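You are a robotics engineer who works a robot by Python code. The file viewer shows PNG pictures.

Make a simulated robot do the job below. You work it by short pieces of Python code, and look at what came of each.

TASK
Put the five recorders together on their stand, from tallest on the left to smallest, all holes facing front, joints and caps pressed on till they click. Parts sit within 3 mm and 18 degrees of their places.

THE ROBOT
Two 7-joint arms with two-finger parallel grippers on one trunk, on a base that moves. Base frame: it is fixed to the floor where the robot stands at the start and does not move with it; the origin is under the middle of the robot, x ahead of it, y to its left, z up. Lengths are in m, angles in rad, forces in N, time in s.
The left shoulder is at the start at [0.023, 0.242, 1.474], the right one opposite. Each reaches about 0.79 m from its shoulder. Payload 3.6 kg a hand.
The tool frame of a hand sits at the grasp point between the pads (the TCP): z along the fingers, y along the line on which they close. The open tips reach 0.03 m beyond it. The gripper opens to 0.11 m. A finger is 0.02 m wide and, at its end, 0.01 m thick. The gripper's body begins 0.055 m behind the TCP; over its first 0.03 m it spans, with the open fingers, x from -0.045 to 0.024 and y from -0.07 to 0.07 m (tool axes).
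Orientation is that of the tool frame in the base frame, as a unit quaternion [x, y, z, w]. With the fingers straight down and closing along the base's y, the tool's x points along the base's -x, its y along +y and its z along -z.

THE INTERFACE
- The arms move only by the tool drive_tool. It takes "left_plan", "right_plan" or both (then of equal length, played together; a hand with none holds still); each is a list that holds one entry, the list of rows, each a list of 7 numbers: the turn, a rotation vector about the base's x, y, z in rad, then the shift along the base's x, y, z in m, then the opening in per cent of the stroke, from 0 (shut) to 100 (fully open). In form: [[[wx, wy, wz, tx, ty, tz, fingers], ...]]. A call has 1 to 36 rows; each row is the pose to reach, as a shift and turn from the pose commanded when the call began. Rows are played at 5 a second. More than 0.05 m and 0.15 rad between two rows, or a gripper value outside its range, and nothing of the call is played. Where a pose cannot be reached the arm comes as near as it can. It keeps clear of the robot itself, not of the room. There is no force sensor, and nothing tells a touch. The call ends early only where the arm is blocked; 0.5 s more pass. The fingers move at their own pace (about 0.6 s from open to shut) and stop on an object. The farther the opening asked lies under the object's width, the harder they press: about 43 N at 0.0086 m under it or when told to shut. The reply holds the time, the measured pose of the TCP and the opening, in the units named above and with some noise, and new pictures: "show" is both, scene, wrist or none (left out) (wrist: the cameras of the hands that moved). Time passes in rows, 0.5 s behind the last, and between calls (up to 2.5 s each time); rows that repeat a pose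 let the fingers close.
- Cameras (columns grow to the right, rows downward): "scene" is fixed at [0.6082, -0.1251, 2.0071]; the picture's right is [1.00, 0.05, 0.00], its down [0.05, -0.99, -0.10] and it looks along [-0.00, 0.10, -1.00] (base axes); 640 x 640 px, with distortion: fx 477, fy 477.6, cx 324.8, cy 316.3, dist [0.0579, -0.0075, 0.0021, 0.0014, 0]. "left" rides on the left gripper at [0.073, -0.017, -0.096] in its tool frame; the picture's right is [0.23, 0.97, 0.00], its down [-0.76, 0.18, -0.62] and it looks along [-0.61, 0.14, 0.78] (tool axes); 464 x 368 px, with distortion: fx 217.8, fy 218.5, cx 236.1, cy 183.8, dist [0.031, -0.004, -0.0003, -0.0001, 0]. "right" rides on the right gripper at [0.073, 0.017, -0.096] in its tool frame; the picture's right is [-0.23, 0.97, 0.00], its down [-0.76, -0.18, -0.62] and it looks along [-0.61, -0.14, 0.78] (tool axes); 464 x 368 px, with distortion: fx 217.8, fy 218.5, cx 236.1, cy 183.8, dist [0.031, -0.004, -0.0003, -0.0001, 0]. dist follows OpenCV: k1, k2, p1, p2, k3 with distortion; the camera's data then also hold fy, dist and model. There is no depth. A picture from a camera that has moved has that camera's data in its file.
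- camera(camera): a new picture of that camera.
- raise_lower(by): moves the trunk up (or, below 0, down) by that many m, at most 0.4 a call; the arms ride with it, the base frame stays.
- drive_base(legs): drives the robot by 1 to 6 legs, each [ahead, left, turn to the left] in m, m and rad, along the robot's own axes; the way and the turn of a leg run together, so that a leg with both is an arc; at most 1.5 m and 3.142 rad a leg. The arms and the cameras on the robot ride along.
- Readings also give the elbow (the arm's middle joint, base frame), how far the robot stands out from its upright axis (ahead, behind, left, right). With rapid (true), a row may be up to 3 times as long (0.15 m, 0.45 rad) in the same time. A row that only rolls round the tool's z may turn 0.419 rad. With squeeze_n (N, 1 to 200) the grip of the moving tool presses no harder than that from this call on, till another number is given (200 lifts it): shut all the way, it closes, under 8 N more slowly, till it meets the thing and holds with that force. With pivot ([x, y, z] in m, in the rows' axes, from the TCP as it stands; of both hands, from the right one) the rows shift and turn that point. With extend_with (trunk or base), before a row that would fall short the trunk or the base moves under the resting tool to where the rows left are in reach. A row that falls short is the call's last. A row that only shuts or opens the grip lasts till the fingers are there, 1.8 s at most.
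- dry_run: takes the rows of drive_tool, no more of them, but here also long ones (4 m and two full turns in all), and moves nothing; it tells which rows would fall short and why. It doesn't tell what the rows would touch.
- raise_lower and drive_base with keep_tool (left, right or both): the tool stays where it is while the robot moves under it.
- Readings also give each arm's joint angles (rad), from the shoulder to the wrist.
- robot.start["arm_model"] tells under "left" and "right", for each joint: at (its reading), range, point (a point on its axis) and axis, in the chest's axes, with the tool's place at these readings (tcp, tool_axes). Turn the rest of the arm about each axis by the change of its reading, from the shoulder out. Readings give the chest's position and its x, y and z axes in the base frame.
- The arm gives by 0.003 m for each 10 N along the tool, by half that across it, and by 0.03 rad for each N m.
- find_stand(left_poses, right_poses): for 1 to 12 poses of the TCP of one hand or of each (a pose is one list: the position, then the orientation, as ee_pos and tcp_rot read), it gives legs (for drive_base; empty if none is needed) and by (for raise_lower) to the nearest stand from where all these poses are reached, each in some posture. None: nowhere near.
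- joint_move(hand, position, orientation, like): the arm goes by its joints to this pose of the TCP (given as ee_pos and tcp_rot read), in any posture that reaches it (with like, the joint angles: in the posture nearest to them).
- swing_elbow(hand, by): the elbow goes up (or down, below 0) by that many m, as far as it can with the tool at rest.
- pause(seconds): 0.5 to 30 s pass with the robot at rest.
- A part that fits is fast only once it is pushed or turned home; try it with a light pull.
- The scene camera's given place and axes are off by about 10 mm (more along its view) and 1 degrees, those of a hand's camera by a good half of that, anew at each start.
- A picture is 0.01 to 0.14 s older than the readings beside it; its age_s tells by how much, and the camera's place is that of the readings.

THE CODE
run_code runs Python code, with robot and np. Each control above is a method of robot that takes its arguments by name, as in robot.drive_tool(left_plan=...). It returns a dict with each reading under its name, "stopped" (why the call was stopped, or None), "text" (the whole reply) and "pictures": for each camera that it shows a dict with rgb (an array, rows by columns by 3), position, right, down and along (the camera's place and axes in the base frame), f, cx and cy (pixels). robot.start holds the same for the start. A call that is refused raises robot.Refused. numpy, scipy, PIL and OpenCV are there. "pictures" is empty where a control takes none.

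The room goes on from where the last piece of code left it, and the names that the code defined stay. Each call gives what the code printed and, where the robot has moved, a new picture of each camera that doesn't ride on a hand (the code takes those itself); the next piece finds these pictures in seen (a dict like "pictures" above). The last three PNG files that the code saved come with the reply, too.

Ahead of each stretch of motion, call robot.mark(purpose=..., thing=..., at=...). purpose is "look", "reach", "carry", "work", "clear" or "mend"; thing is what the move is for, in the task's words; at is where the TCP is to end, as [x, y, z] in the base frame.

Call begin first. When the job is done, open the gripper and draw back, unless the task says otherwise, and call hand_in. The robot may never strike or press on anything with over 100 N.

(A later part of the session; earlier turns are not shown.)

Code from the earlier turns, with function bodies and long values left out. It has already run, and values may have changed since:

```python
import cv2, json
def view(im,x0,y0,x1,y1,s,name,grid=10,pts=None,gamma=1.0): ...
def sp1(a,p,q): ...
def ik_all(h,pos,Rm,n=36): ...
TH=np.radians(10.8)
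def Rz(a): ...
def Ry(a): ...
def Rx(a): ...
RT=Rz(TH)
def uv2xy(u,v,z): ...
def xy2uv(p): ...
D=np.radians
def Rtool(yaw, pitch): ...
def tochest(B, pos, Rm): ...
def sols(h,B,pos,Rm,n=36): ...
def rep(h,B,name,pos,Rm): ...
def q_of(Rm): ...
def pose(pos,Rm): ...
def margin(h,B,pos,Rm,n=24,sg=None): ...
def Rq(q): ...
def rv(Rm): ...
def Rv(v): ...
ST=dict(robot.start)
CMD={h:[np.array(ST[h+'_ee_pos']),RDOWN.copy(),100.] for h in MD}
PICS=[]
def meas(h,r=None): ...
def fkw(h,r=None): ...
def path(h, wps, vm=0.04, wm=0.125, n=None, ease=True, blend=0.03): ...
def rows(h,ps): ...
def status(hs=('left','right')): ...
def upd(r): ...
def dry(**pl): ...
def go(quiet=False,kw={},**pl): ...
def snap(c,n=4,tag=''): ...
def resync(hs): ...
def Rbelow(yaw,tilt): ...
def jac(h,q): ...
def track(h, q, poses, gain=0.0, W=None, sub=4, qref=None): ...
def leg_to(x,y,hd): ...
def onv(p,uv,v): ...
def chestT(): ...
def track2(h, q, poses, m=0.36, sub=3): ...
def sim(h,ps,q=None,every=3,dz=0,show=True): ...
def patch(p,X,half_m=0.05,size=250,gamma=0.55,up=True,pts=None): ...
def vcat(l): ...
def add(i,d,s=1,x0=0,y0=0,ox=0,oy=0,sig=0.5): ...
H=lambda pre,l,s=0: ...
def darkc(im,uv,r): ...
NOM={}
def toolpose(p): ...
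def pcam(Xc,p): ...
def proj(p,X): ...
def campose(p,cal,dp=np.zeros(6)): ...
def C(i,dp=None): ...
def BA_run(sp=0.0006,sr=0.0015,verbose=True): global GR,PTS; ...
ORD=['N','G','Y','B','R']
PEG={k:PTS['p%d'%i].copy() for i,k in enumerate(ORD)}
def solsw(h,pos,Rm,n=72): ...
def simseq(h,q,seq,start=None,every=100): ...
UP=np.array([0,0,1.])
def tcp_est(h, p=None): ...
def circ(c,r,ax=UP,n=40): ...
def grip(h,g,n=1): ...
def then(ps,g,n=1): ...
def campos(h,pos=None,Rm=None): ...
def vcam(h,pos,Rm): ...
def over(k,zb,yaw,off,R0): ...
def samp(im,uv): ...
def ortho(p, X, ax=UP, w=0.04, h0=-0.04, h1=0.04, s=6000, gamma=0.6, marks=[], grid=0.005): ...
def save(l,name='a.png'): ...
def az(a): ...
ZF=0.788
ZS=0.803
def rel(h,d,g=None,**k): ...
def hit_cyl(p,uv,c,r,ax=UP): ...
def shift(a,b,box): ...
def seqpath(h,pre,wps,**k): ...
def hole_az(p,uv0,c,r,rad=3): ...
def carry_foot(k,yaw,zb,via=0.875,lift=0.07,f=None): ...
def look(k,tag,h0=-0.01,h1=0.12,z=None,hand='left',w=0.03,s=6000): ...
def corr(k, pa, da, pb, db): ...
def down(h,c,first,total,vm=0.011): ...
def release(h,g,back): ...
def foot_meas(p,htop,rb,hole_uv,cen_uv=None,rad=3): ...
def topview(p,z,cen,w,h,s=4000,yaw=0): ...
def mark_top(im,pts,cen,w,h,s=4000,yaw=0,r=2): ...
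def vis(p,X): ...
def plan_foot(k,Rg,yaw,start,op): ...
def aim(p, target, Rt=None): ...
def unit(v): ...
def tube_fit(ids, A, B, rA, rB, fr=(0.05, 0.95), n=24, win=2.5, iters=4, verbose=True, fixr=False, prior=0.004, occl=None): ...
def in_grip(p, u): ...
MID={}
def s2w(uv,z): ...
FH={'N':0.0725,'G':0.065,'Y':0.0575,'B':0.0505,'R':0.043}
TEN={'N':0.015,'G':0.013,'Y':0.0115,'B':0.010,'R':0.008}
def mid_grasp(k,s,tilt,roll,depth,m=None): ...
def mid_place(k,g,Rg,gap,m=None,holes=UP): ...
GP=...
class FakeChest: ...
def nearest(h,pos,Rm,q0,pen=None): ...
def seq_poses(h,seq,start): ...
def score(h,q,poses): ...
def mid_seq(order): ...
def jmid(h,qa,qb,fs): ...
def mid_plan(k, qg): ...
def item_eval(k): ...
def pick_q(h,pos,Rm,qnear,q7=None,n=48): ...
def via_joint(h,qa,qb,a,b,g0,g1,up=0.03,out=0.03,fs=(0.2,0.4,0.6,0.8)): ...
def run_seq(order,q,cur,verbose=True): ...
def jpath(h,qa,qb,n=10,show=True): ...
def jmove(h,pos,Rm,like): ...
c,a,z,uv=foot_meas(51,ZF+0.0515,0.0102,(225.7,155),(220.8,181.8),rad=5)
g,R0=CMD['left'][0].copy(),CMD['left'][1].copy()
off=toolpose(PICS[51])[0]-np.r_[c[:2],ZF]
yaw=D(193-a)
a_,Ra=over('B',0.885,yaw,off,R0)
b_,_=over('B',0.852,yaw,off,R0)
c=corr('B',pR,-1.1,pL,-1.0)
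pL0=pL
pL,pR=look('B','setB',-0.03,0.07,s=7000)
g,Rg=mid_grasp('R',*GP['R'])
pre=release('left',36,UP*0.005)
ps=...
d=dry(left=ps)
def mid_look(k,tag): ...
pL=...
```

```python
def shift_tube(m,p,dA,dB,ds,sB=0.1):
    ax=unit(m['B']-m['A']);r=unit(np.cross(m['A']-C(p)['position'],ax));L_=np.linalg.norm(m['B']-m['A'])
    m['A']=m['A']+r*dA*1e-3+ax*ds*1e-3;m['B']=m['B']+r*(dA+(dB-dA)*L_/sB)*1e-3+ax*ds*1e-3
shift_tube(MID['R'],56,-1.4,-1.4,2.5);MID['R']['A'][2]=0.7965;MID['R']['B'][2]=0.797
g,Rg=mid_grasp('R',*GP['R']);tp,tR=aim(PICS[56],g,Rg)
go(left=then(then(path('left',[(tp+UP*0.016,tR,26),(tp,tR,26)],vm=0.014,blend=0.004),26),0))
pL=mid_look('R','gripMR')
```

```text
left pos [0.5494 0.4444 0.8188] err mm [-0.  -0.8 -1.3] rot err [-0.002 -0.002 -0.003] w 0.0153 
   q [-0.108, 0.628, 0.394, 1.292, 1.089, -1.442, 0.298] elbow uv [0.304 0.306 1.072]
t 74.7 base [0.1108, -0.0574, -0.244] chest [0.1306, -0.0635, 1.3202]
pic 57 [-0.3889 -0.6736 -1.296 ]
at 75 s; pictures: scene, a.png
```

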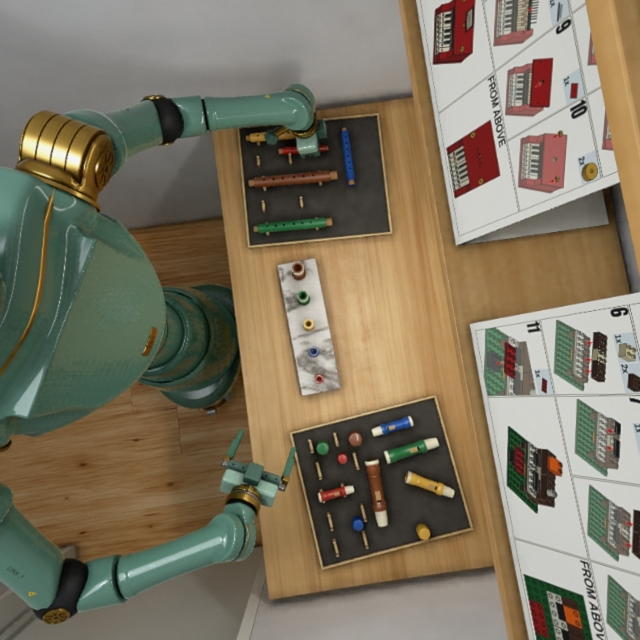

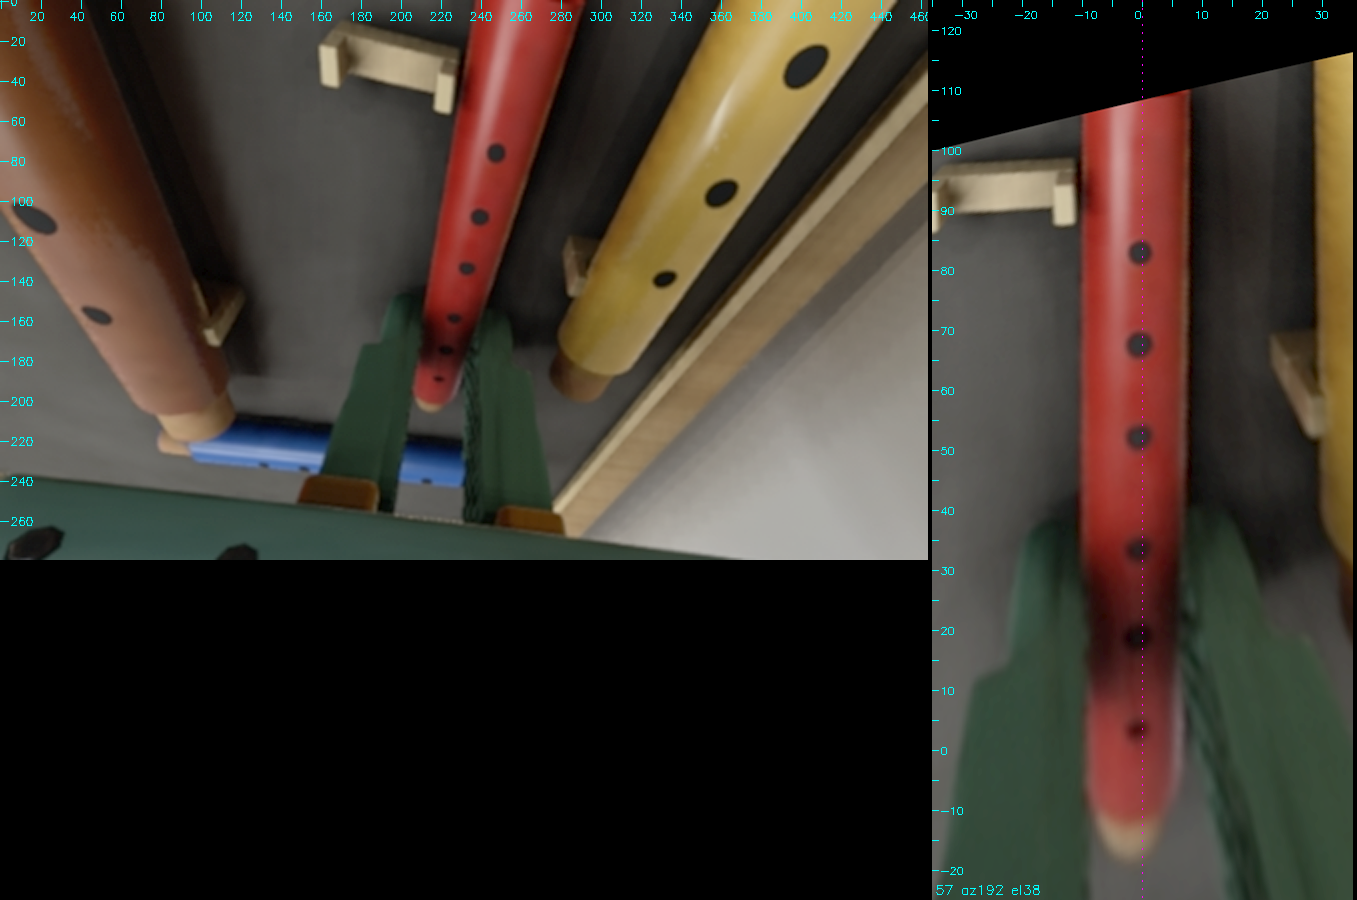

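```python
INH={}
def set_inhand(h,p,A,B,holes):
    t,Rm=toolpose(p);ax=unit(B-A);hz=unit(holes-ax*(holes@ax))
    INH[h]=dict(A=Rm.T@(A-t),ax=Rm.T@ax,holes=Rm.T@hz,L=np.linalg.norm(B-A));print(INH[h])
def place_pose(h,A1,front=14.1,up=UP):
    I=INH[h];F0=np.c_[I['ax'],I['holes'],np.cross(I['ax'],I['holes'])];fr=-az(front);fr=unit(fr-up*(fr@up));F1=np.c_[up,fr,np.cross(up,fr)]
    Rm=F1@F0.T;return np.array(A1)-Rm@I['A'],Rm
def hand_pts(h,pos,Rm,g,held=True):
    w=max(g*0.0011,0.02)/2;cam=NOM[h][0]
    P=[[x,s*(w+0.01),0.03] for x in(-.01,.01) for s in(-1,1)]+[[x,s*(w+0.017),0.004] for x in(-.01,.01) for s in(-1,1)]+[[x,s*max(0.058,w+0.018),z] for x in(-0.045,-0.01,0.024) for s in(-1,-.5,0,.5,1) for z in(-0.055,-0.085)]
    P+=[list(cam+np.array([a,b,c_])) for a in(-.02,.025) for b in(-.025,.025) for c_ in(-.035,0.012)]
    P+=[[0.045*np.cos(a),0.045*np.sin(a),-0.13] for a in np.arange(8)*np.pi/4]+[[0.06*np.cos(a),0.06*np.sin(a),-0.19] for a in np.arange(8)*np.pi/4]
    n=len(P)
    if held and INH.get(h): I=INH[h];P+=[list(I['A']+I['ax']*s) for s in np.linspace(-0.012,I['L']+0.015,8)]
    rad=np.r_[np.zeros(n),np.full(len(P)-n,0.014)]
    return pos+np.array(P)@Rm.T,rad
TOP={k:ZS+FH[k] for k in ORD}
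def clear(h,ps,skip=None,other=True,held=True):
    o='right' if h=='left' else 'left';OP,_=hand_pts(o,*CMD[o],held=False);out=[]
    for pos,Rm,g in ps:
        P,rad=hand_pts(h,pos,Rm,g,held);U=xy2uv(P)
        dz=(P[:,2]-rad).min();wall=min((0.442+0.039*(U[:,0]-0.363)-U[:,1]-rad).min(),(U[:,1]+0.765-rad).min())
        dr=1
        for k in ORD:
            if k==skip: continue
            dxy=np.maximum(0,np.linalg.norm(P[:,:2]-PEG[k][:2],axis=1)-0.016);dd=np.hypot(dxy,np.maximum(0,P[:,2]-TOP[k]))-rad;dr=min(dr,dd.min())
        do=(np.linalg.norm(P[:,None]-OP[None],axis=2).min(1)-rad).min()
        out.append((dz,wall,dr,do,U[:,0].max()))
    out=np.array(out);print('rows',len(ps),'| lowest z',np.round(out[::max(1,len(ps)//10),0],3),'| wall %.3f@%d recorders %.3f@%d other hand %.3f@%d umax %.2f'%(out[:,1].min(),out[:,1].argmin(),out[:,2].min(),out[:,2].argmin(),out[:,3].min(),out[:,3].argmin(),out[:,4].max()))
shift_tube(MID['R'],57,-1.5,-1.3,0)
set_inhand('left',PICS[57],MID['R']['A'],MID['R']['B'],UP)
TEN['R']=0.010
def mid_carry(k,gap=0.008,up=0.04,out=0.03,lift=0.05,q7=None):
    g,Rg,_=CMD['left'];p1,R1=place_pose('left',np.r_[PEG[k][:2],TOP[k]+TEN[k]+gap]);qn=np.array(ST['left_joint angles'])
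    qb=pick_q('left',p1+UP*0.03,R1,qn,q7);print('qb',qb)
    w=[(g+UP*lift,Rg,0)]+via_joint('left',qn,qb,g+UP*lift,p1+UP*0.03,0,0,up=up,out=out)+[(p1+UP*0.03,R1,0),(p1,R1,0)]
    ps=path('left',w,vm=0.04,wm=0.135,blend=0.02)
    for x in ps: x[2]=0
    return ps
WP3=uv2xy(0.465,-0.45,0.95);WR3=Rbelow(TH+D(68),D(45))
pr=path('right',[(WP3,WR3,100)],n=8);sim('right',pr,every=10)
print(proj(vcam('right',WP3,WR3),[np.r_[PEG[k][:2],z] for k in ORD for z in (TOP[k],TOP[k]+0.1)]).round().tolist())
ps=mid_carry('R');sim('left',ps,every=4)
s_=CMD['right'];CMD['right']=[WP3,WR3,100];clear('left',ps,'R');CMD['right']=s_
dry(left=ps);
```

```text
{'A': array([-0.0237,  0.0001,  0.0272]), 'ax': array([ 0.978 , -0.    , -0.2087]), 'holes': array([-0.2087, -0.0014, -0.978 ]), 'L': np.float64(0.11399255228741935)}
 0 [ 0.57  0.74 -0.81  1.62  1.94 -1.31 -0.78] elb [ 0.08 -0.55  1.12] wr [ 0.36 -0.53  1.08] err 0.000
 7 [ 0.74  0.62 -0.81  1.27  2.09 -1.51 -0.94] elb [ 0.13 -0.54  1.13] wr [ 0.41 -0.57  1.08] err 0.000
right elbow v -0.55..-0.54  zmin 1.12  max dq 0.06
[[298.0, 167.0], [306.0, 205.0], [288.0, 161.0], [296.0, 204.0], [275.0, 155.0], [284.0, 203.0], [259.0, 146.0], [269.0, 201.0], [237.0, 135.0], [248.0, 198.0]]
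qb [ 0.3755 -0.2142 -0.9876  1.0443 -0.7011 -1.7159 -0.9005]
 0 [-0.13  0.64  0.42  1.36  1.12 -1.5   0.35] elb [0.3  0.31 1.08] wr [0.58 0.34 1.02] err 0.000
 4 [-0.04  0.71  0.18  1.63  1.22 -1.93  0.53] elb [0.33 0.31 1.09] wr [0.61 0.23 1.08] err 0.000
 8 [ 0.2   0.66 -0.18  1.73  1.3  -2.35  0.58] elb [0.37 0.27 1.08] wr [0.61 0.1  1.1 ] err 0.000
12 [ 0.48  0.63 -0.67  1.75  1.42 -2.59  0.61] elb [0.42 0.22 1.09] wr [ 0.58 -0.02  1.1 ] err 0.000
16 [ 0.86  0.54 -1.29  1.7   1.46 -2.56  0.54] elb [0.48 0.16 1.13] wr [ 0.52 -0.12  1.09] err 0.000
20 [ 1.04  0.27 -1.7   1.56  1.32 -2.51  0.37] elb [0.49 0.07 1.14] wr [ 0.44 -0.2   1.05] err 0.000
24 [ 1.04 -0.08 -2.01  1.21  1.03 -2.4   0.11] elb [ 0.44 -0.03  1.14] wr [ 0.37 -0.26  0.99] err 0.000
27 [ 0.91 -0.24 -2.08  0.87  0.68 -2.13 -0.14] elb [ 0.39 -0.05  1.11] wr [ 0.35 -0.28  0.93] err 0.000
left elbow v -0.05..0.32  zmin 1.07  max dq 0.17
rows 28 | lowest z [0.802 0.84  0.85  0.86  0.867 0.875 0.878 0.88  0.882 0.879 0.877 0.873 0.87  0.852] | wall 0.055@0 recorders 0.018@23 other hand 0.081@26 umax 0.69
dry: every row is in reach
at 75 s; pictures: scene
```

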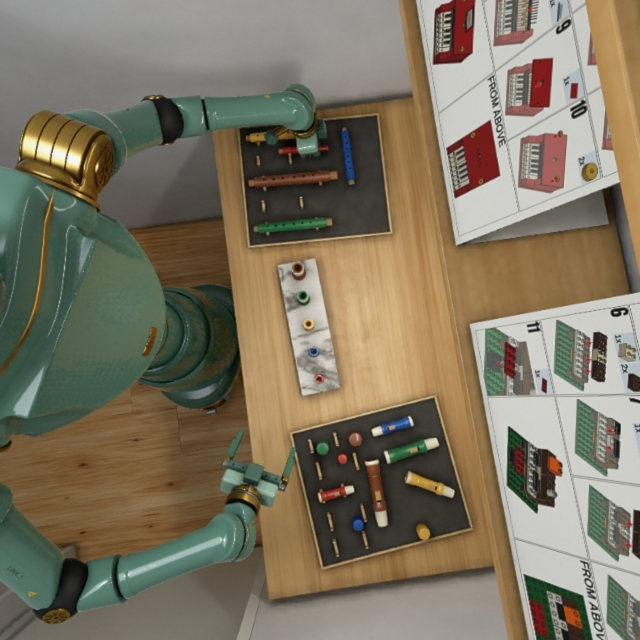

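```python
WR3=Rbelow(TH+D(73),D(45))
pr=path('right',[(WP3,WR3,100)],n=8)
ps=mid_carry('R',up=0.055)
s_=CMD['right'];CMD['right']=[WP3,WR3,100];clear('left',ps,'R');CMD['right']=s_
d=dry(left=ps)
if 'every row' in d['text']:
    robot.mark(purpose='carry',thing='red middle joint',at=ps[-1][0].tolist())
    go(left=ps,right=pr);pL,pR=look('R','overMR',h0=-0.045,h1=0.145,z=TOP['R'],w=0.025,s=5500)
```

```text
qb [ 0.3755 -0.2142 -0.9876  1.0443 -0.7011 -1.7159 -0.9005]
rows 28 | lowest z [0.802 0.842 0.856 0.869 0.879 0.888 0.892 0.895 0.895 0.891 0.886 0.879 0.872 0.852] | wall 0.055@0 recorders 0.022@23 other hand 0.085@26 umax 0.69
dry: every row is in reach
left pos [ 0.5771 -0.1618  0.8939] err mm [ 2.2 -0.   1.1] rot err [-0.001 -0.    -0.001] w 0.0153 
   q [0.927, -0.237, -2.117, 0.878, 0.733, -2.138, -0.108] elbow uv [ 0.392 -0.058  1.116]
right pos [ 0.5425 -0.3538  0.9508] err mm [1.4 1.1 0.8] rot err [-0.002 -0.001 -0.004] w 0.1102 
   q [0.778, 0.599, -0.827, 1.213, 2.138, -1.587, -0.986] elbow uv [ 0.141 -0.542  1.132]
t 81.4 base [0.1108, -0.0574, -0.244] chest [0.1307, -0.0638, 1.3206]
pics 58 59 err [ 1.9467  0.6723 -0.3344]
at 81 s; pictures: scene, a.png
```

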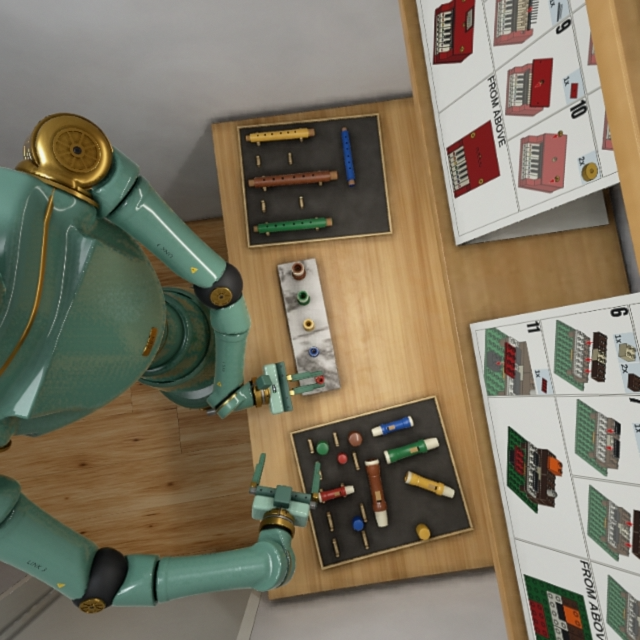

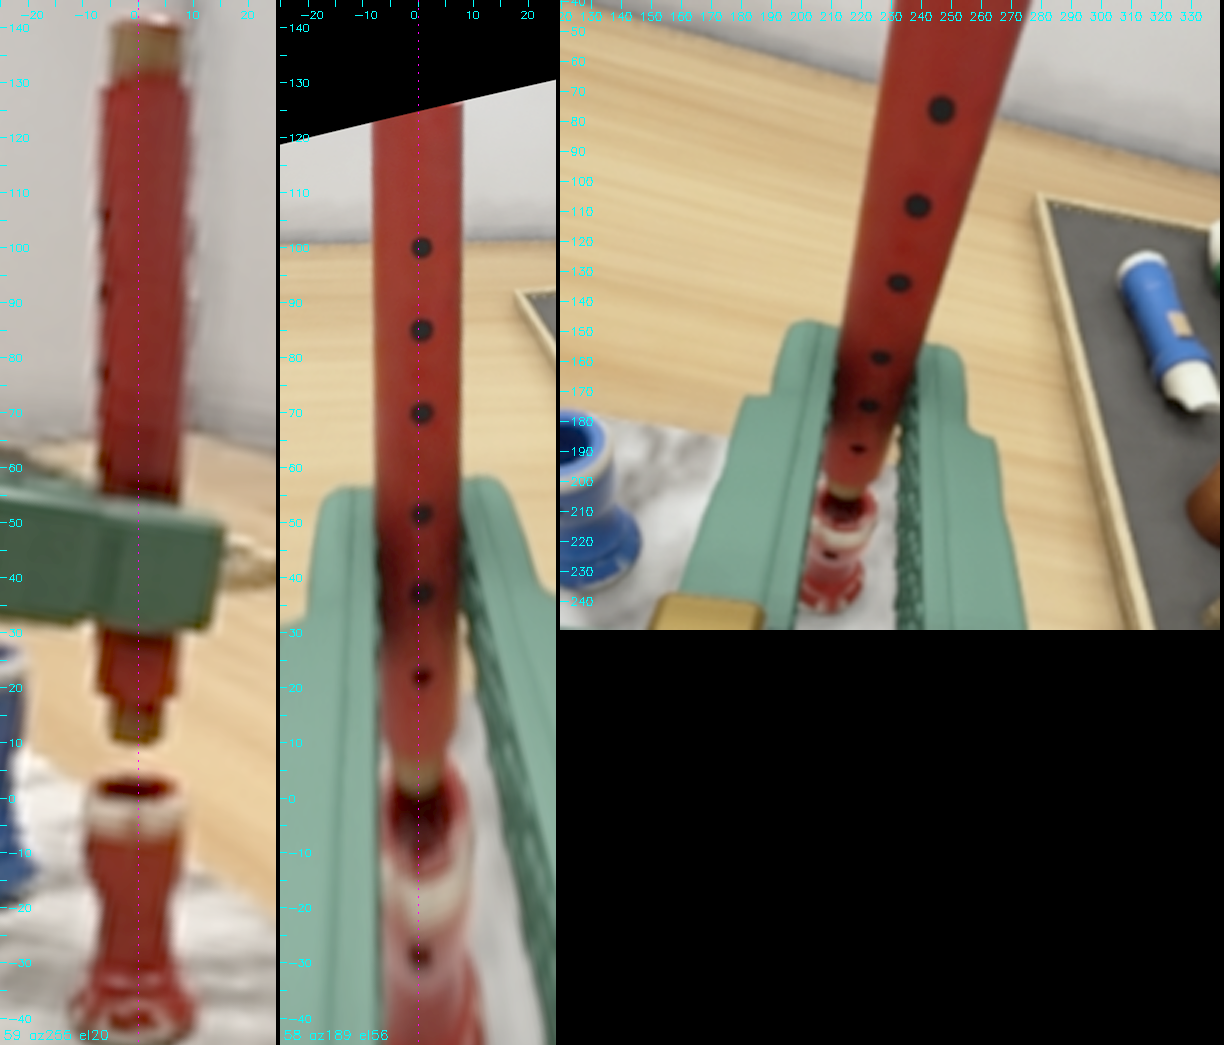

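```python
def prof(p,X,h0,h1,r,win=0.003,ax=UP,c0=0):
    p=C(p);v=X-p['position'];rr=unit(np.cross(v,ax));a=np.arange(-r-win-0.002,r+win+0.002,0.0001)+c0;b=np.linspace(h0,h1,12)
    G=X+a[None,:,None]*rr+b[:,None,None]*ax
    pr=samp(p['rgb'],proj(p,G.reshape(-1,3)).reshape(len(b),len(a),2)).mean(0)
    k=max(3,int(0.6*np.linalg.norm(v)/p['f']/0.0001));g=np.linalg.norm(pr[2*k:]-pr[:-2*k],axis=1);ac=a[k:-k];e=[]
    for sg in(-1,1):
        m=np.abs(ac-c0-sg*r)<win;gm=g*m;j=gm.argmax();lo=hi=j
        while lo>0 and g[lo-1]>0.6*g[j] and m[lo-1]: lo-=1
        while hi<len(g)-1 and g[hi+1]>0.6*g[j] and m[hi+1]: hi+=1
        w=g[lo:hi+1]-0.6*g[j];e.append((ac[lo:hi+1]*w).sum()/w.sum())
    return round((e[0]+e[1])/2*1e3,2),round((e[1]-e[0])/2*1e3,2)
def report(p,X,specs):
    print('pic',p if isinstance(p,int) else p['id'],' '.join('%s:%s'%(n,list(map(float,prof(p,X,h0*1e-3,h1*1e-3,r*1e-3)))) for n,h0,h1,r in specs))
X=np.r_[PEG['R'][:2],TOP['R']]
report(59,X,[('waist',-28,-22,6.5),('bulb',-14,-9,9),('tenon',11,16,4.7),('low',21,28,7.3),('mid',65,75,7.8),('top',112,125,8.3)])
report(58,X,[('low',62,70,7.7),('mid',85,95,8),('top',108,118,8.2)])
save([ortho(C(59),X,w=0.018,h0=-0.02,h1=0.035,s=14000),ortho(C(58),X,w=0.018,h0=-0.035,h1=0.02,s=14000)])
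```

```text
pic 59 waist:[-0.62, 6.91] bulb:[-0.85, 9.16] tenon:[-0.33, 5.1] low:[-0.03, 7.66] mid:[0.29, 7.76] top:[1.33, 8.42]
pic 58 low:[-0.04, 7.96] mid:[-0.04, 8.13] top:[-0.1, 8.3]
at 81 s; pictures: a.png
```

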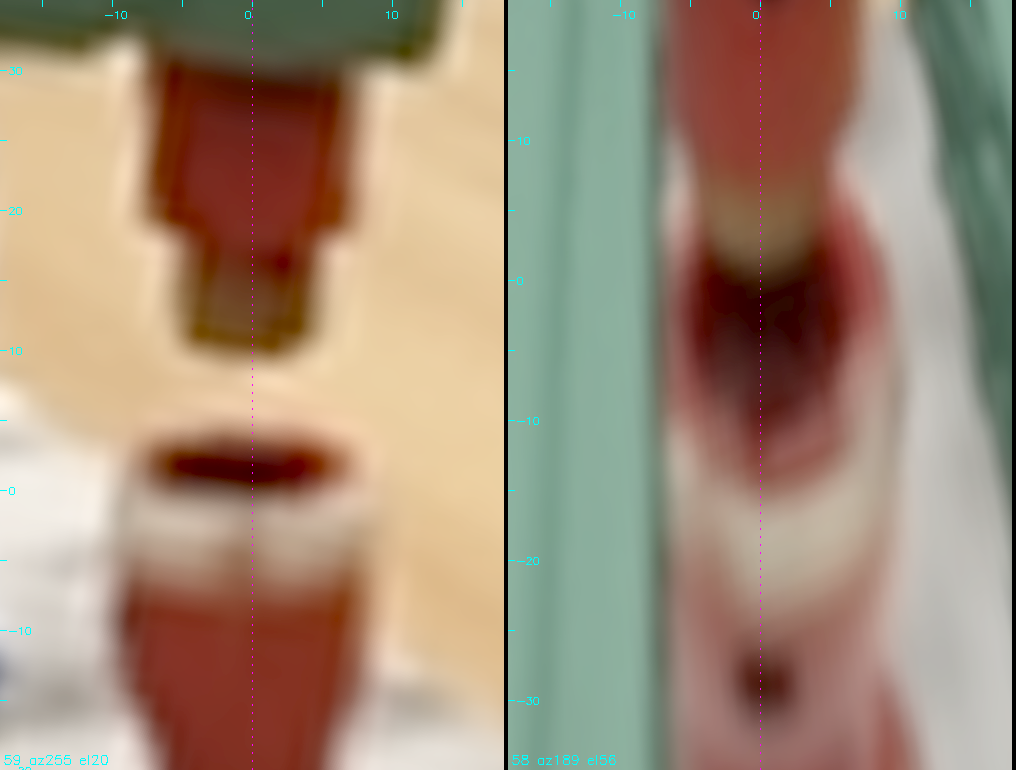

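```python
def insert(h,c,lean,first,total,vm=0.006,hold=1):
    # lean: horizontal offset of the top per metre of height, to be taken out about the part's lower end
    p0,R0,g=CMD[h];piv=p0+R0@INH[h]['A'];dR=Rv(np.cross(lean,UP));R1=dR@R0;p1=piv+dR@(p0-piv)+c
    ps=path(h,[(p1-UP*first,R1,g),(p1-UP*total,R1,g)],vm=vm,blend=0.001)
    return ps+[ps[-1]]*hold
c=corr('R',pR,-0.45,pL,0.4);lean=corr('R',pR,1.5,pL,-0.1)/0.1;print(c,lean)
ps=insert('left',c,lean,0.005,0.0195)
robot.mark(purpose='work',thing='red middle joint',at=ps[-1][0].tolist())
go(left=ps);pL0=pL;pL,pR=look('R','setMR',h0=-0.045,h1=0.135,z=TOP['R'],w=0.025,s=5500)
report(pR,X,[('waist',-28,-22,6.5),('bulb',-14,-9,9),('low',4,10,7.3),('mid',55,65,7.8),('top',95,108,8.3)])
print('in hand',shift(pL0['rgb'],pL['rgb'],(222,65,262,145)))
```

```text
[-0.0006 -0.0005  0.    ] [0.0166 0.0036 0.    ]
left pos [ 0.5744 -0.1629  0.876 ] err mm [ 0.6 -0.5  3. ] rot err [ 0.    -0.013 -0.002] w 0.0153 
   q [0.834, -0.29, -2.096, 0.696, 0.579, -2.028, -0.164] elbow uv [ 0.364 -0.062  1.102]
t 82.7 base [0.1108, -0.0574, -0.244] chest [0.1297, -0.0643, 1.3209]
pics 60 61 err [1.0783 0.4574 3.4198]
pic 61 waist:[-0.6, 6.89] bulb:[-0.95, 9.16] low:[-1.02, 7.54] mid:[-1.77, 8.11] top:[-2.26, 8.27]
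in hand (array([ 0.0505, -0.2198]), 0.998577418403315)
at 83 s; pictures: scene, a.png
```

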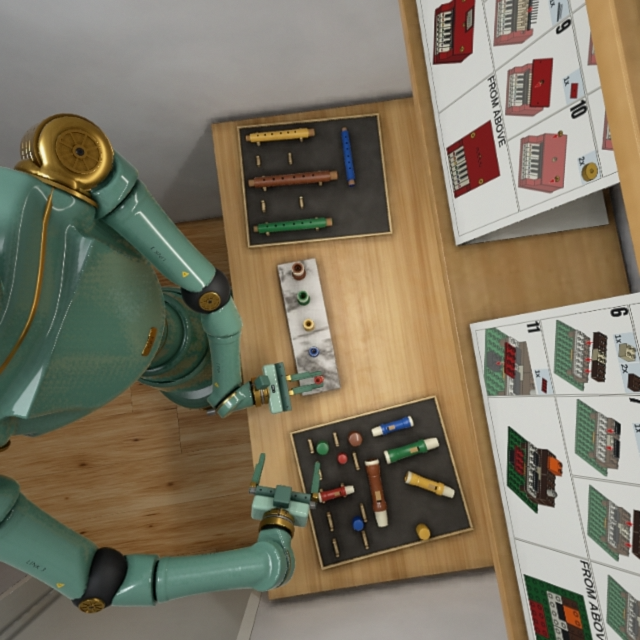

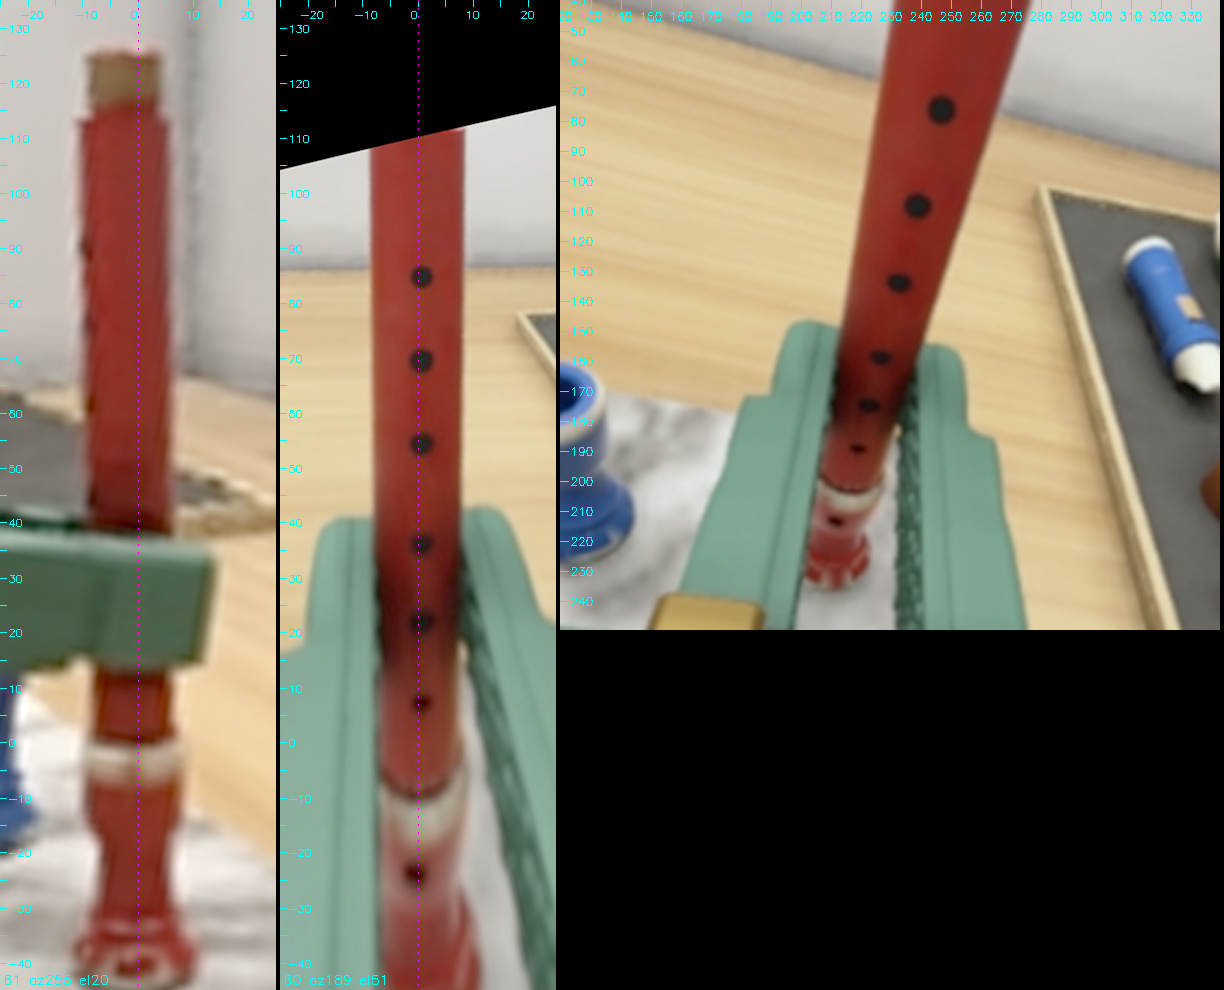

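```python
def press(h,dz,pitch,hold=1):
    p0,R0,g=CMD[h];I=INH[h];piv=p0+R0@(I['A']-I['ax']*(I['A']@I['ax']))
    hd=unit(np.r_[R0[:2,2],0]);dR=Rv(np.cross(UP,hd)*pitch)
    return [[piv+dR@(p0-piv)-UP*dz,dR@R0,g]]*(1+hold)
def vshift(pa,pb,X,h0,h1,w=0.012):
    # vertical and sideways shift (mm) of a stretch of the upright view between two pictures
    f=lambda p:cv2.cvtColor(ortho_raw(C(p),X,w+0.006,h0-0.006,h1+0.006,3000),cv2.COLOR_RGB2GRAY).astype(np.float32)
    a,b=f(pa),f(pb);T=a[18:-18,18:-18];M=np.array([[1,0,18],[0,1,18]],np.float32)
    try: cc,M=cv2.findTransformECC(T,b,M,cv2.MOTION_TRANSLATION,(3,100,1e-6),None,1)
    except Exception: return None
    return round(float(M[0,2]-18)/3,2),round(-float(M[1,2]-18)/3,2)
def ortho_raw(p,X,w,h0,h1,s):
    v=X-p['position'];r=unit(np.cross(v,UP));a=np.arange(-w,w,1/s);b=np.arange(h1,h0,-1/s);G=X+a[None,:,None]*r+b[:,None,None]*UP
    uv=proj(p,G.reshape(-1,3)).reshape(len(b),len(a),2).astype(np.float32);return cv2.remap(p['rgb'],uv[...,0].copy(),uv[...,1].copy(),cv2.INTER_CUBIC)
go(left=press('left',0.003,0.024));pR0=pR;pL,pR=look('R','setMR2',h0=-0.045,h1=0.135,z=TOP['R'],w=0.025,s=5500)
report(pR,X,[('waist',-28,-22,6.5),('bulb',-14,-9,9),('low',4,10,7.3),('mid',55,65,7.8),('top',95,108,8.3)])
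print('top',vshift(pR0,pR,X,0.105,0.132),'foot',vshift(pR0,pR,X,-0.048,-0.003))
save([ortho(C(i),X,w=0.016,h0=-0.022,h1=0.02,s=12000) for i in (pR0['id'],pR['id'],60,pL['id'])],'b.png')
```

```text
left pos [ 0.5752 -0.1626  0.8745] err mm [ 1.4 -0.2  4. ] rot err [ 0.009 -0.021 -0.001] w 0.0153 
   q [0.838, -0.29, -2.094, 0.7, 0.585, -2.014, -0.182] elbow uv [ 0.364 -0.063  1.102]
t 83.3 base [0.1108, -0.0574, -0.244] chest [0.1299, -0.0632, 1.3212]
pics 62 63 err [ 1.3822 -0.0705  4.3067]
pic 63 waist:[1.1, 6.85] bulb:[0.69, 9.36] low:[0.91, 7.63] mid:[0.92, 8.08] top:[0.71, 8.23]
top (3.22, -2.42) foot (1.7, -1.33)
at 83 s; pictures: scene, a.png, b.png
```

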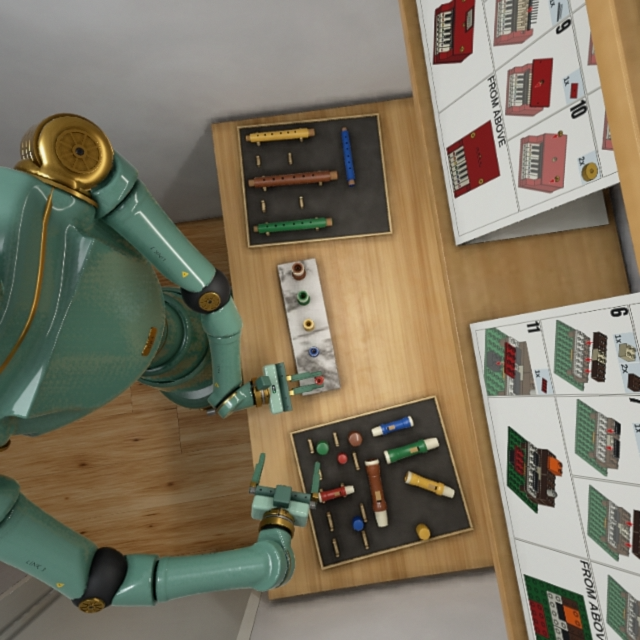

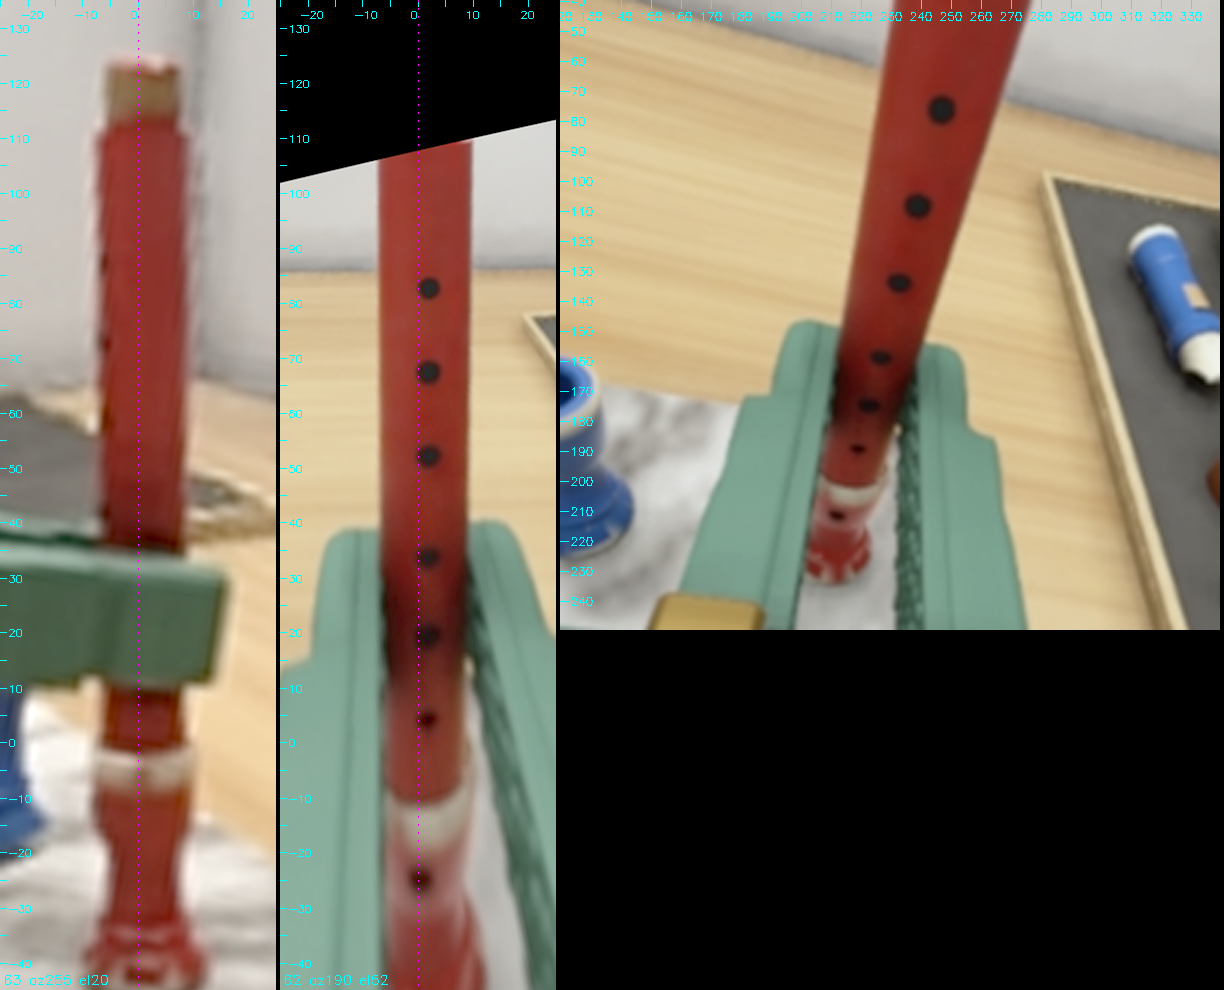

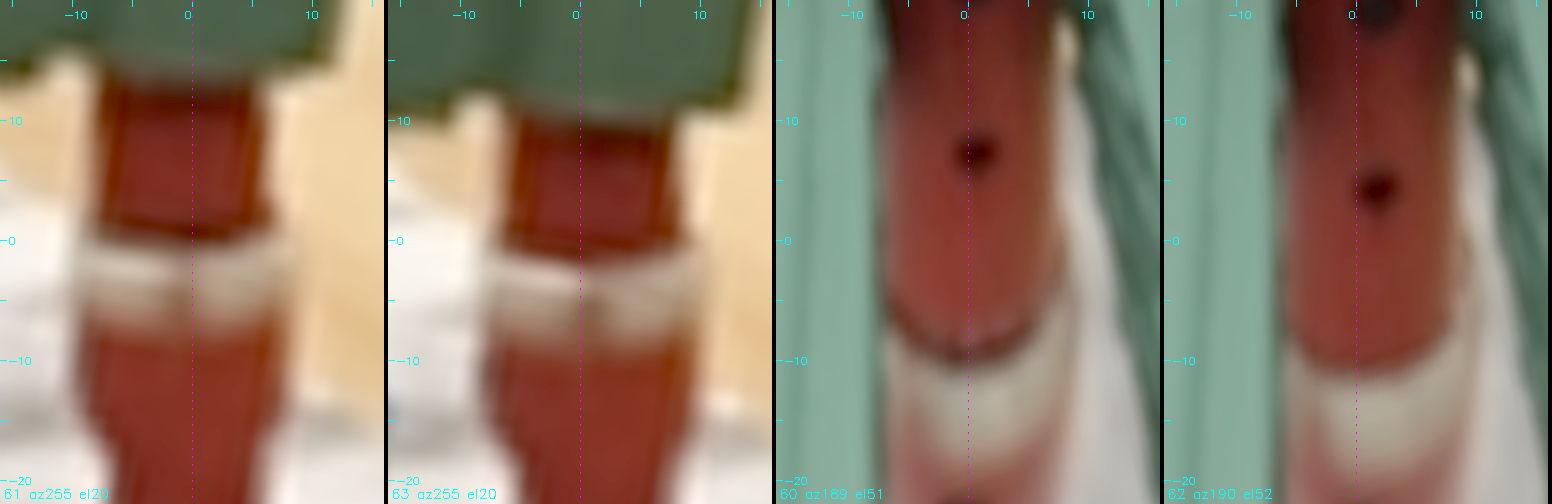

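```python
u=proj(C(59),X-UP*0.03)[0].astype(int);print(u)
for i in (61,63): print(shift(PICS[59]['rgb'],PICS[i]['rgb'],(u[0]-10,u[1]-14,u[0]+10,u[1]+14)),shift(PICS[59]['rgb'],PICS[i]['rgb'],(u[0]-45,u[1]-35,u[0]-12,u[1]+10)))
z0=tcp_est('left',pL)[0]
go(left=press('left',-0.0065,-0.028));pR0=pR;pL0=pL;pL,pR=look('R','pullMR',h0=-0.045,h1=0.135,z=TOP['R'],w=0.025,s=5500)
print('top',vshift(pR0,pR,X,0.105,0.132),'foot',vshift(pR0,pR,X,-0.048,-0.003),(tcp_est('left',pL)[0]-z0)*1e3)
save([ortho(C(i),X,w=0.016,h0=-0.022,h1=0.02,s=12000) for i in (pR0['id'],pR['id'],pL0['id'],pL['id'])],'a.png')
```

```text
[222 117]
(array([-0.2598, -0.0726]), 0.9961058563407679) (array([-0.3226, -0.0124]), 0.9977379125229641)
(array([-0.4045, -0.3552]), 0.9933402968241185) (array([-0.4991, -0.2743]), 0.9969275145396309)
left pos [ 0.575  -0.1624  0.8749] err mm [ 1.2 -0.  -1.5] rot err [-0.001  0.006 -0.004] w 0.0153 
   q [0.841, -0.281, -2.086, 0.719, 0.585, -2.03, -0.173] elbow uv [ 0.365 -0.059  1.104]
t 84.2 base [0.1108, -0.0574, -0.244] chest [0.1294, -0.0643, 1.3203]
pics 64 65 err [ 0.1471 -0.0301 -1.2627]
top (-0.43, 0.72) foot (-0.3, 0.8) [-1.231   0.0414  0.3233]
at 84 s; pictures: scene, a.png
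```

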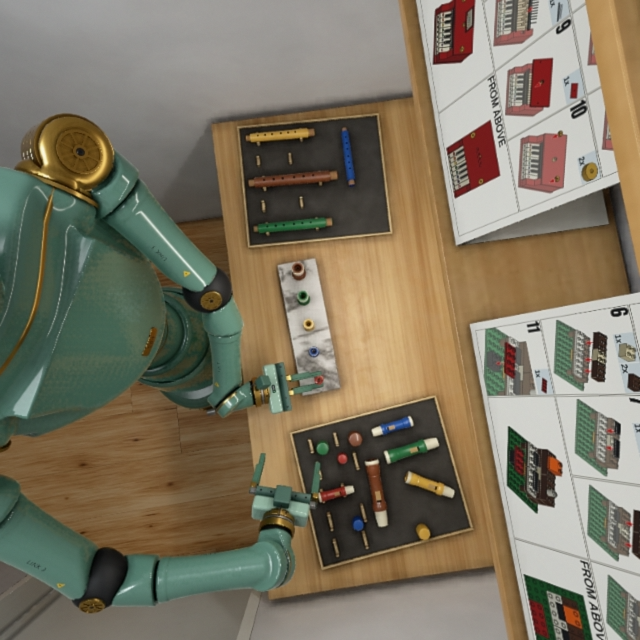

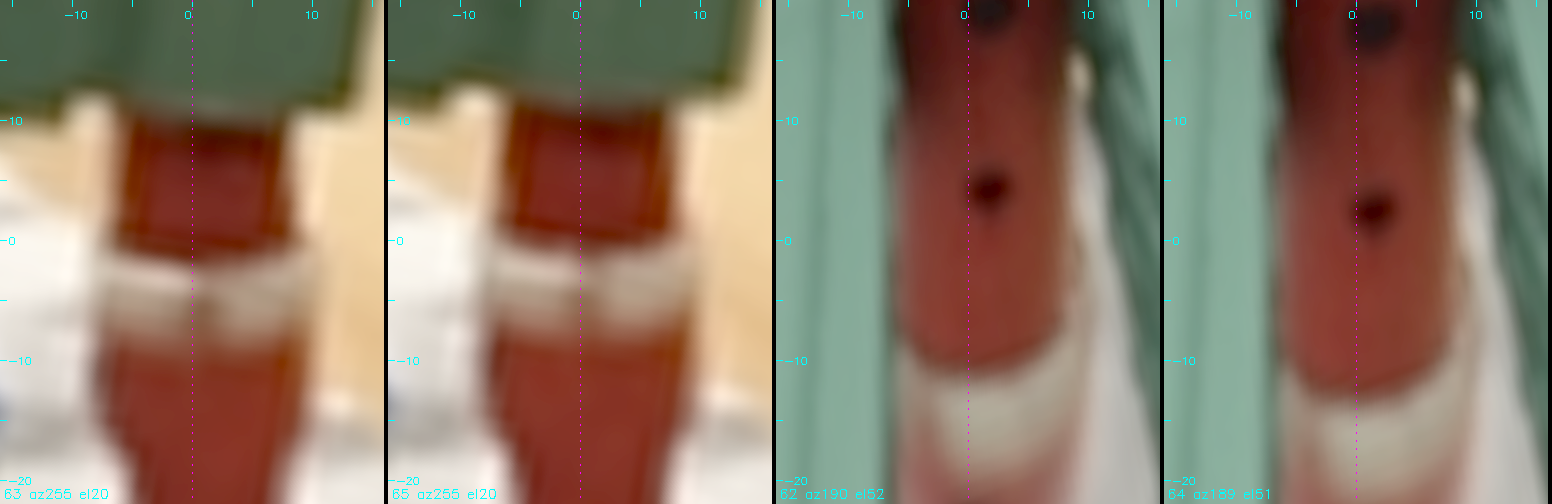

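```python
FT_={k:ZS+FH[k] for k in ORD}   # foot tops
TOP['R']=FT_['R']+0.113+0.011
INH['left']=None
def mid_reach(k,op,q7=None,up=0.04,out=0.0,hov=0.03,rel_op=32,back=0.04):
    g,Rg=mid_grasp(k,*GP[k]);p0,R0,_=CMD['left'];qn=np.array(ST['left_joint angles'])
    pre=[[p0,R0,rel_op]]*2;a=p0-R0[:,2]*back+UP*0.005
    qa=pick_q('left',a,R0,qn);qb=pick_q('left',g+UP*0.07,Rg,np.array([0.0,0.25,0.4,1.5,0.9,-2.0,-2.3 if q7 is None else q7]),-2.3 if q7 is None else q7);print('qb',qb)
    w=[(a,R0,rel_op)]+via_joint('left',qa,qb,a,g+UP*0.07,rel_op,op,up=up,out=out)+[(g+UP*0.07,Rg,op),(g+UP*hov,Rg,op)]
    return seqpath('left',pre,w,vm=0.04,wm=0.135,blend=0.02),g
GP['B']=(0.035,D(12),0,0.0235)
ps,g=mid_reach('B',30,q7=1.9,up=0.06);sim('left',ps,every=4);clear('left',ps[4:],held=False);dry(left=ps[:36]);
```

```text
qb [ 0.4763  0.5761  0.3863  0.9561  0.7038 -1.8861  1.9921]
 0 [ 0.82 -0.28 -2.02  0.71  0.51 -2.02 -0.2 ] elb [ 0.36 -0.06  1.1 ] wr [ 0.35 -0.28  0.91] err 0.000
 4 [ 0.68 -0.15 -1.67  0.99  0.37 -2.32 -0.11] elb [ 0.36 -0.02  1.07] wr [ 0.32 -0.27  0.94] err 0.000
 8 [ 0.52  0.03 -1.21  1.34  0.38 -2.54  0.14] elb [0.36 0.04 1.04] wr [ 0.38 -0.24  1.  ] err 0.000
12 [ 0.33  0.02 -0.74  1.52  0.19 -2.53  0.24] elb [0.32 0.07 1.02] wr [ 0.44 -0.2   1.04] err 0.000
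16 [ 0.27 -0.04 -0.35  1.63  0.13 -2.5   0.38] elb [0.31 0.07 1.02] wr [ 0.51 -0.14  1.07] err 0.000
20 [ 0.3  -0.06 -0.04  1.64  0.14 -2.48  0.63] elb [0.32 0.06 1.02] wr [ 0.57 -0.07  1.09] err 0.000
24 [ 0.38 -0.03  0.25  1.58  0.16 -2.41  0.88] elb [0.35 0.07 1.03] wr [0.63 0.02 1.1 ] err 0.000
28 [ 0.48  0.04  0.51  1.45  0.15 -2.28  1.13] elb [0.38 0.08 1.05] wr [0.67 0.11 1.1 ] err 0.000
32 [ 0.57  0.17  0.71  1.25  0.15 -2.09  1.39] elb [0.42 0.12 1.07] wr [0.7  0.2  1.09] err 0.000
36 [ 0.65  0.35  0.85  0.97  0.14 -1.83  1.66] elb [0.45 0.17 1.09] wr [0.71 0.29 1.07] err 0.000
38 [ 0.64  0.41  0.8   0.77  0.12 -1.63  1.67] elb [0.45 0.18 1.1 ] wr [0.71 0.29 1.04] err 0.000
left elbow v -0.06..0.18  zmin 1.02  max dq 0.14
rows 35 | lowest z [0.859 0.876 0.894 0.9   0.905 0.905 0.905 0.897 0.889 0.878 0.866 0.832] | wall 0.089@33 recorders 0.001@0 other hand 0.094@0 umax 0.77
dry: left hand would fall short: row 29, 30, 31, 32, 33, 34, 35, 36 (row 29: joint 3, 7 at its end (1 is at the shoulder); short by 0.005 m and 1.553 rad; another posture of the arm reaches the last pose; with extend_with the robot looks for a place from which the rows are in reach)
at 84 s; pictures: scene
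```

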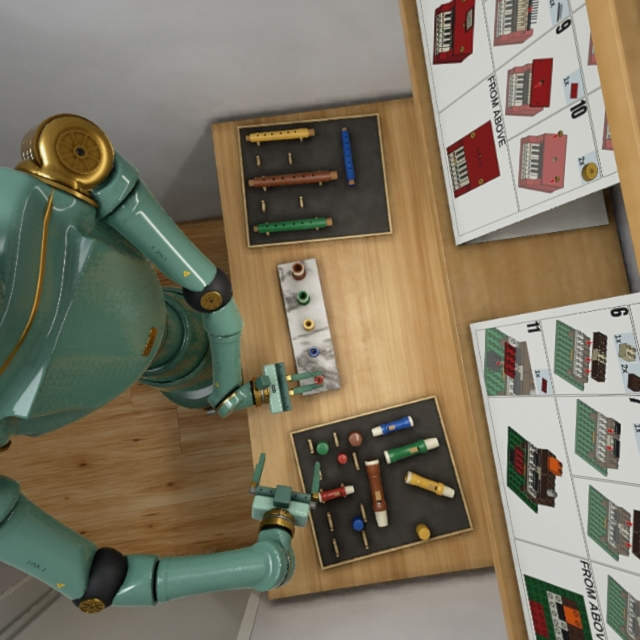

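```python
def rows(h,ps):
    out=[];prev=np.zeros(3)
    for pp,Rm,g in ps:
        w=rv(Rm@CMD[h][1].T);n=np.linalg.norm(w)
        if n>1e-6:
            w2=w*(1-2*np.pi/n)
            if np.linalg.norm(w2-prev)<np.linalg.norm(w-prev): w=w2
        prev=w;out.append([*map(float,w),*map(float,pp-CMD[h][0]),float(np.clip(g,0,100))])
    return out
RAD={k:0.016 for k in ORD}
def clear(h,ps,skip=None,held=True,full=False):
    o='right' if h=='left' else 'left';OP,_=hand_pts(o,*CMD[o],held=False);out=[]
    for pos,Rm,g in ps:
        P,rad=hand_pts(h,pos,Rm,g,held);U=xy2uv(P)
        dz=(P[:,2]-rad).min();wall=min((0.442+0.039*(U[:,0]-0.363)-U[:,1]-rad).min(),(U[:,1]+0.765-rad).min())
        dr=1
        for k in ORD:
            if k==skip: continue
            dxy=np.maximum(0,np.linalg.norm(P[:,:2]-PEG[k][:2],axis=1)-RAD[k]);dd=np.hypot(dxy,np.maximum(0,P[:,2]-TOP[k]))-rad;dr=min(dr,dd.min())
        do=(np.linalg.norm(P[:,None]-OP[None],axis=2).min(1)-rad).min()
        out.append((dz,wall,dr,do,U[:,0].max()))
    out=np.array(out);st_=1 if full else max(1,len(ps)//12)
    print('rows',len(ps),'low z',np.round(out[::st_,0],3).tolist(),'\n  recorders mm',np.round(out[::1 if len(ps)<40 else 2,2]*1e3).astype(int).tolist(),'\n  wall %.3f@%d other hand %.3f@%d umax %.2f'%(out[:,1].min(),out[:,1].argmin(),out[:,3].min(),out[:,3].argmin(),out[:,4].max()))
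RAD.update(R=0.010,B=0.012,Y=0.013,G=0.015,N=0.016)
g,Rg=mid_grasp('B',*GP['B']);p0,R0,_=CMD['left'];qn=np.array(ST['left_joint angles'])
back=seqpath('left',[[p0,R0,30]]*2,[(p0-R0[:,2]*0.04+UP*0.005,R0,30),(p0-R0[:,2]*0.055+UP*0.04+RT[:,1]*0.05,R0,30)],vm=0.03)
Q=sim('left',back,every=10);clear('left',back,held=False)
qb=pick_q('left',g+UP*0.035,Rg,np.array([0.5,0.3,0.7,1.0,0.3,-1.8,1.8]),1.9);print(qb)
jp=jpath('left',Q[-1],qb,12);clear('left',[(a,b,30) for a,b,c in jp],held=False)
```

```text
0 [ 0.82 -0.28 -2.02  0.71  0.51 -2.02 -0.2 ] elb [ 0.36 -0.06  1.1 ] wr [ 0.35 -0.28  0.91] err 0.000
 6 [ 0.64  0.01 -1.67  1.34  0.35 -2.51 -0.22] elb [0.38 0.03 1.06] wr [ 0.29 -0.23  0.96] err 0.000
left elbow v -0.06..0.03  zmin 1.06  max dq 0.19
rows 7 low z [0.843, 0.843, 0.847, 0.857, 0.872, 0.887, 0.893] 
  recorders mm [17, 17, 17, 21, 26, 33, 39] 
  wall 0.426@2 other hand 0.080@3 umax 0.57
[ 0.5849  0.454   0.6543  0.7958  0.3011 -1.689   1.7611]
0.0 tcp [ 0.479 -0.22   0.927] z [ 0.98  0.06 -0.19] x [0.19 0.01 0.98] elb [0.38 0.03 1.06] wr [ 0.29 -0.23  0.96]
0.1 tcp [ 0.533 -0.194  0.925] z [ 0.94  0.23 -0.26] x [0.19 0.29 0.94] elb [0.39 0.04 1.06] wr [ 0.36 -0.24  0.97]
0.2 tcp [ 0.583 -0.159  0.922] z [ 0.86  0.38 -0.34] x [0.09 0.54 0.84] elb [0.4  0.05 1.06] wr [ 0.42 -0.23  0.99]
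0.2 tcp [ 0.627 -0.116  0.918] z [ 0.76  0.51 -0.42] x [-0.1   0.72  0.69] elb [0.4  0.06 1.06] wr [ 0.48 -0.21  1.  ]
0.3 tcp [ 0.664 -0.067  0.913] z [ 0.63  0.59 -0.5 ] x [-0.34  0.79  0.51] elb [0.41 0.07 1.07] wr [ 0.54 -0.18  1.01]
0.4 tcp [ 0.693 -0.014  0.908] z [ 0.5   0.65 -0.57] x [-0.6   0.74  0.32] elb [0.42 0.08 1.07] wr [ 0.6  -0.14  1.02]
0.5 tcp [0.715 0.041 0.902] z [ 0.37  0.66 -0.65] x [-0.81  0.57  0.12] elb [0.43 0.1  1.07] wr [ 0.64 -0.09  1.03]
0.6 tcp [0.728 0.097 0.895] z [ 0.25  0.64 -0.72] x [-0.95  0.3  -0.06] elb [0.43 0.11 1.08] wr [ 0.68 -0.03  1.03]
0.7 tcp [0.734 0.151 0.887] z [ 0.14  0.59 -0.79] x [-0.98 -0.03 -0.2 ] elb [0.44 0.13 1.08] wr [0.71 0.04 1.04]
0.8 tcp [0.735 0.203 0.88 ] z [ 0.06  0.52 -0.85] x [-0.88 -0.37 -0.29] elb [0.44 0.15 1.08] wr [0.72 0.1  1.04]
0.8 tcp [0.729 0.25  0.871] z [ 0.01  0.42 -0.91] x [-0.67 -0.67 -0.32] elb [0.44 0.16 1.09] wr [0.73 0.17 1.04]
0.9 tcp [0.721 0.294 0.863] z [-0.01  0.32 -0.95] x [-0.36 -0.88 -0.29] elb [0.44 0.18 1.09] wr [0.72 0.23 1.04]
1.0 tcp [0.71  0.332 0.855] z [ 0.    0.21 -0.98] x [-0.01 -0.98 -0.21] elb [0.44 0.2  1.1 ] wr [0.71 0.29 1.04]
rows 13 low z [0.893, 0.884, 0.878, 0.876, 0.875, 0.867, 0.861, 0.854, 0.846, 0.84, 0.834, 0.828, 0.824] 
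  recorders mm [39, 30, 9, 16, 30, 66, 69, 75, 100, 136, 178, 213, 254] 
  wall 0.088@12 other hand 0.122@0 umax 0.80
at 84 s; pictures: none, as the robot has not moved
```

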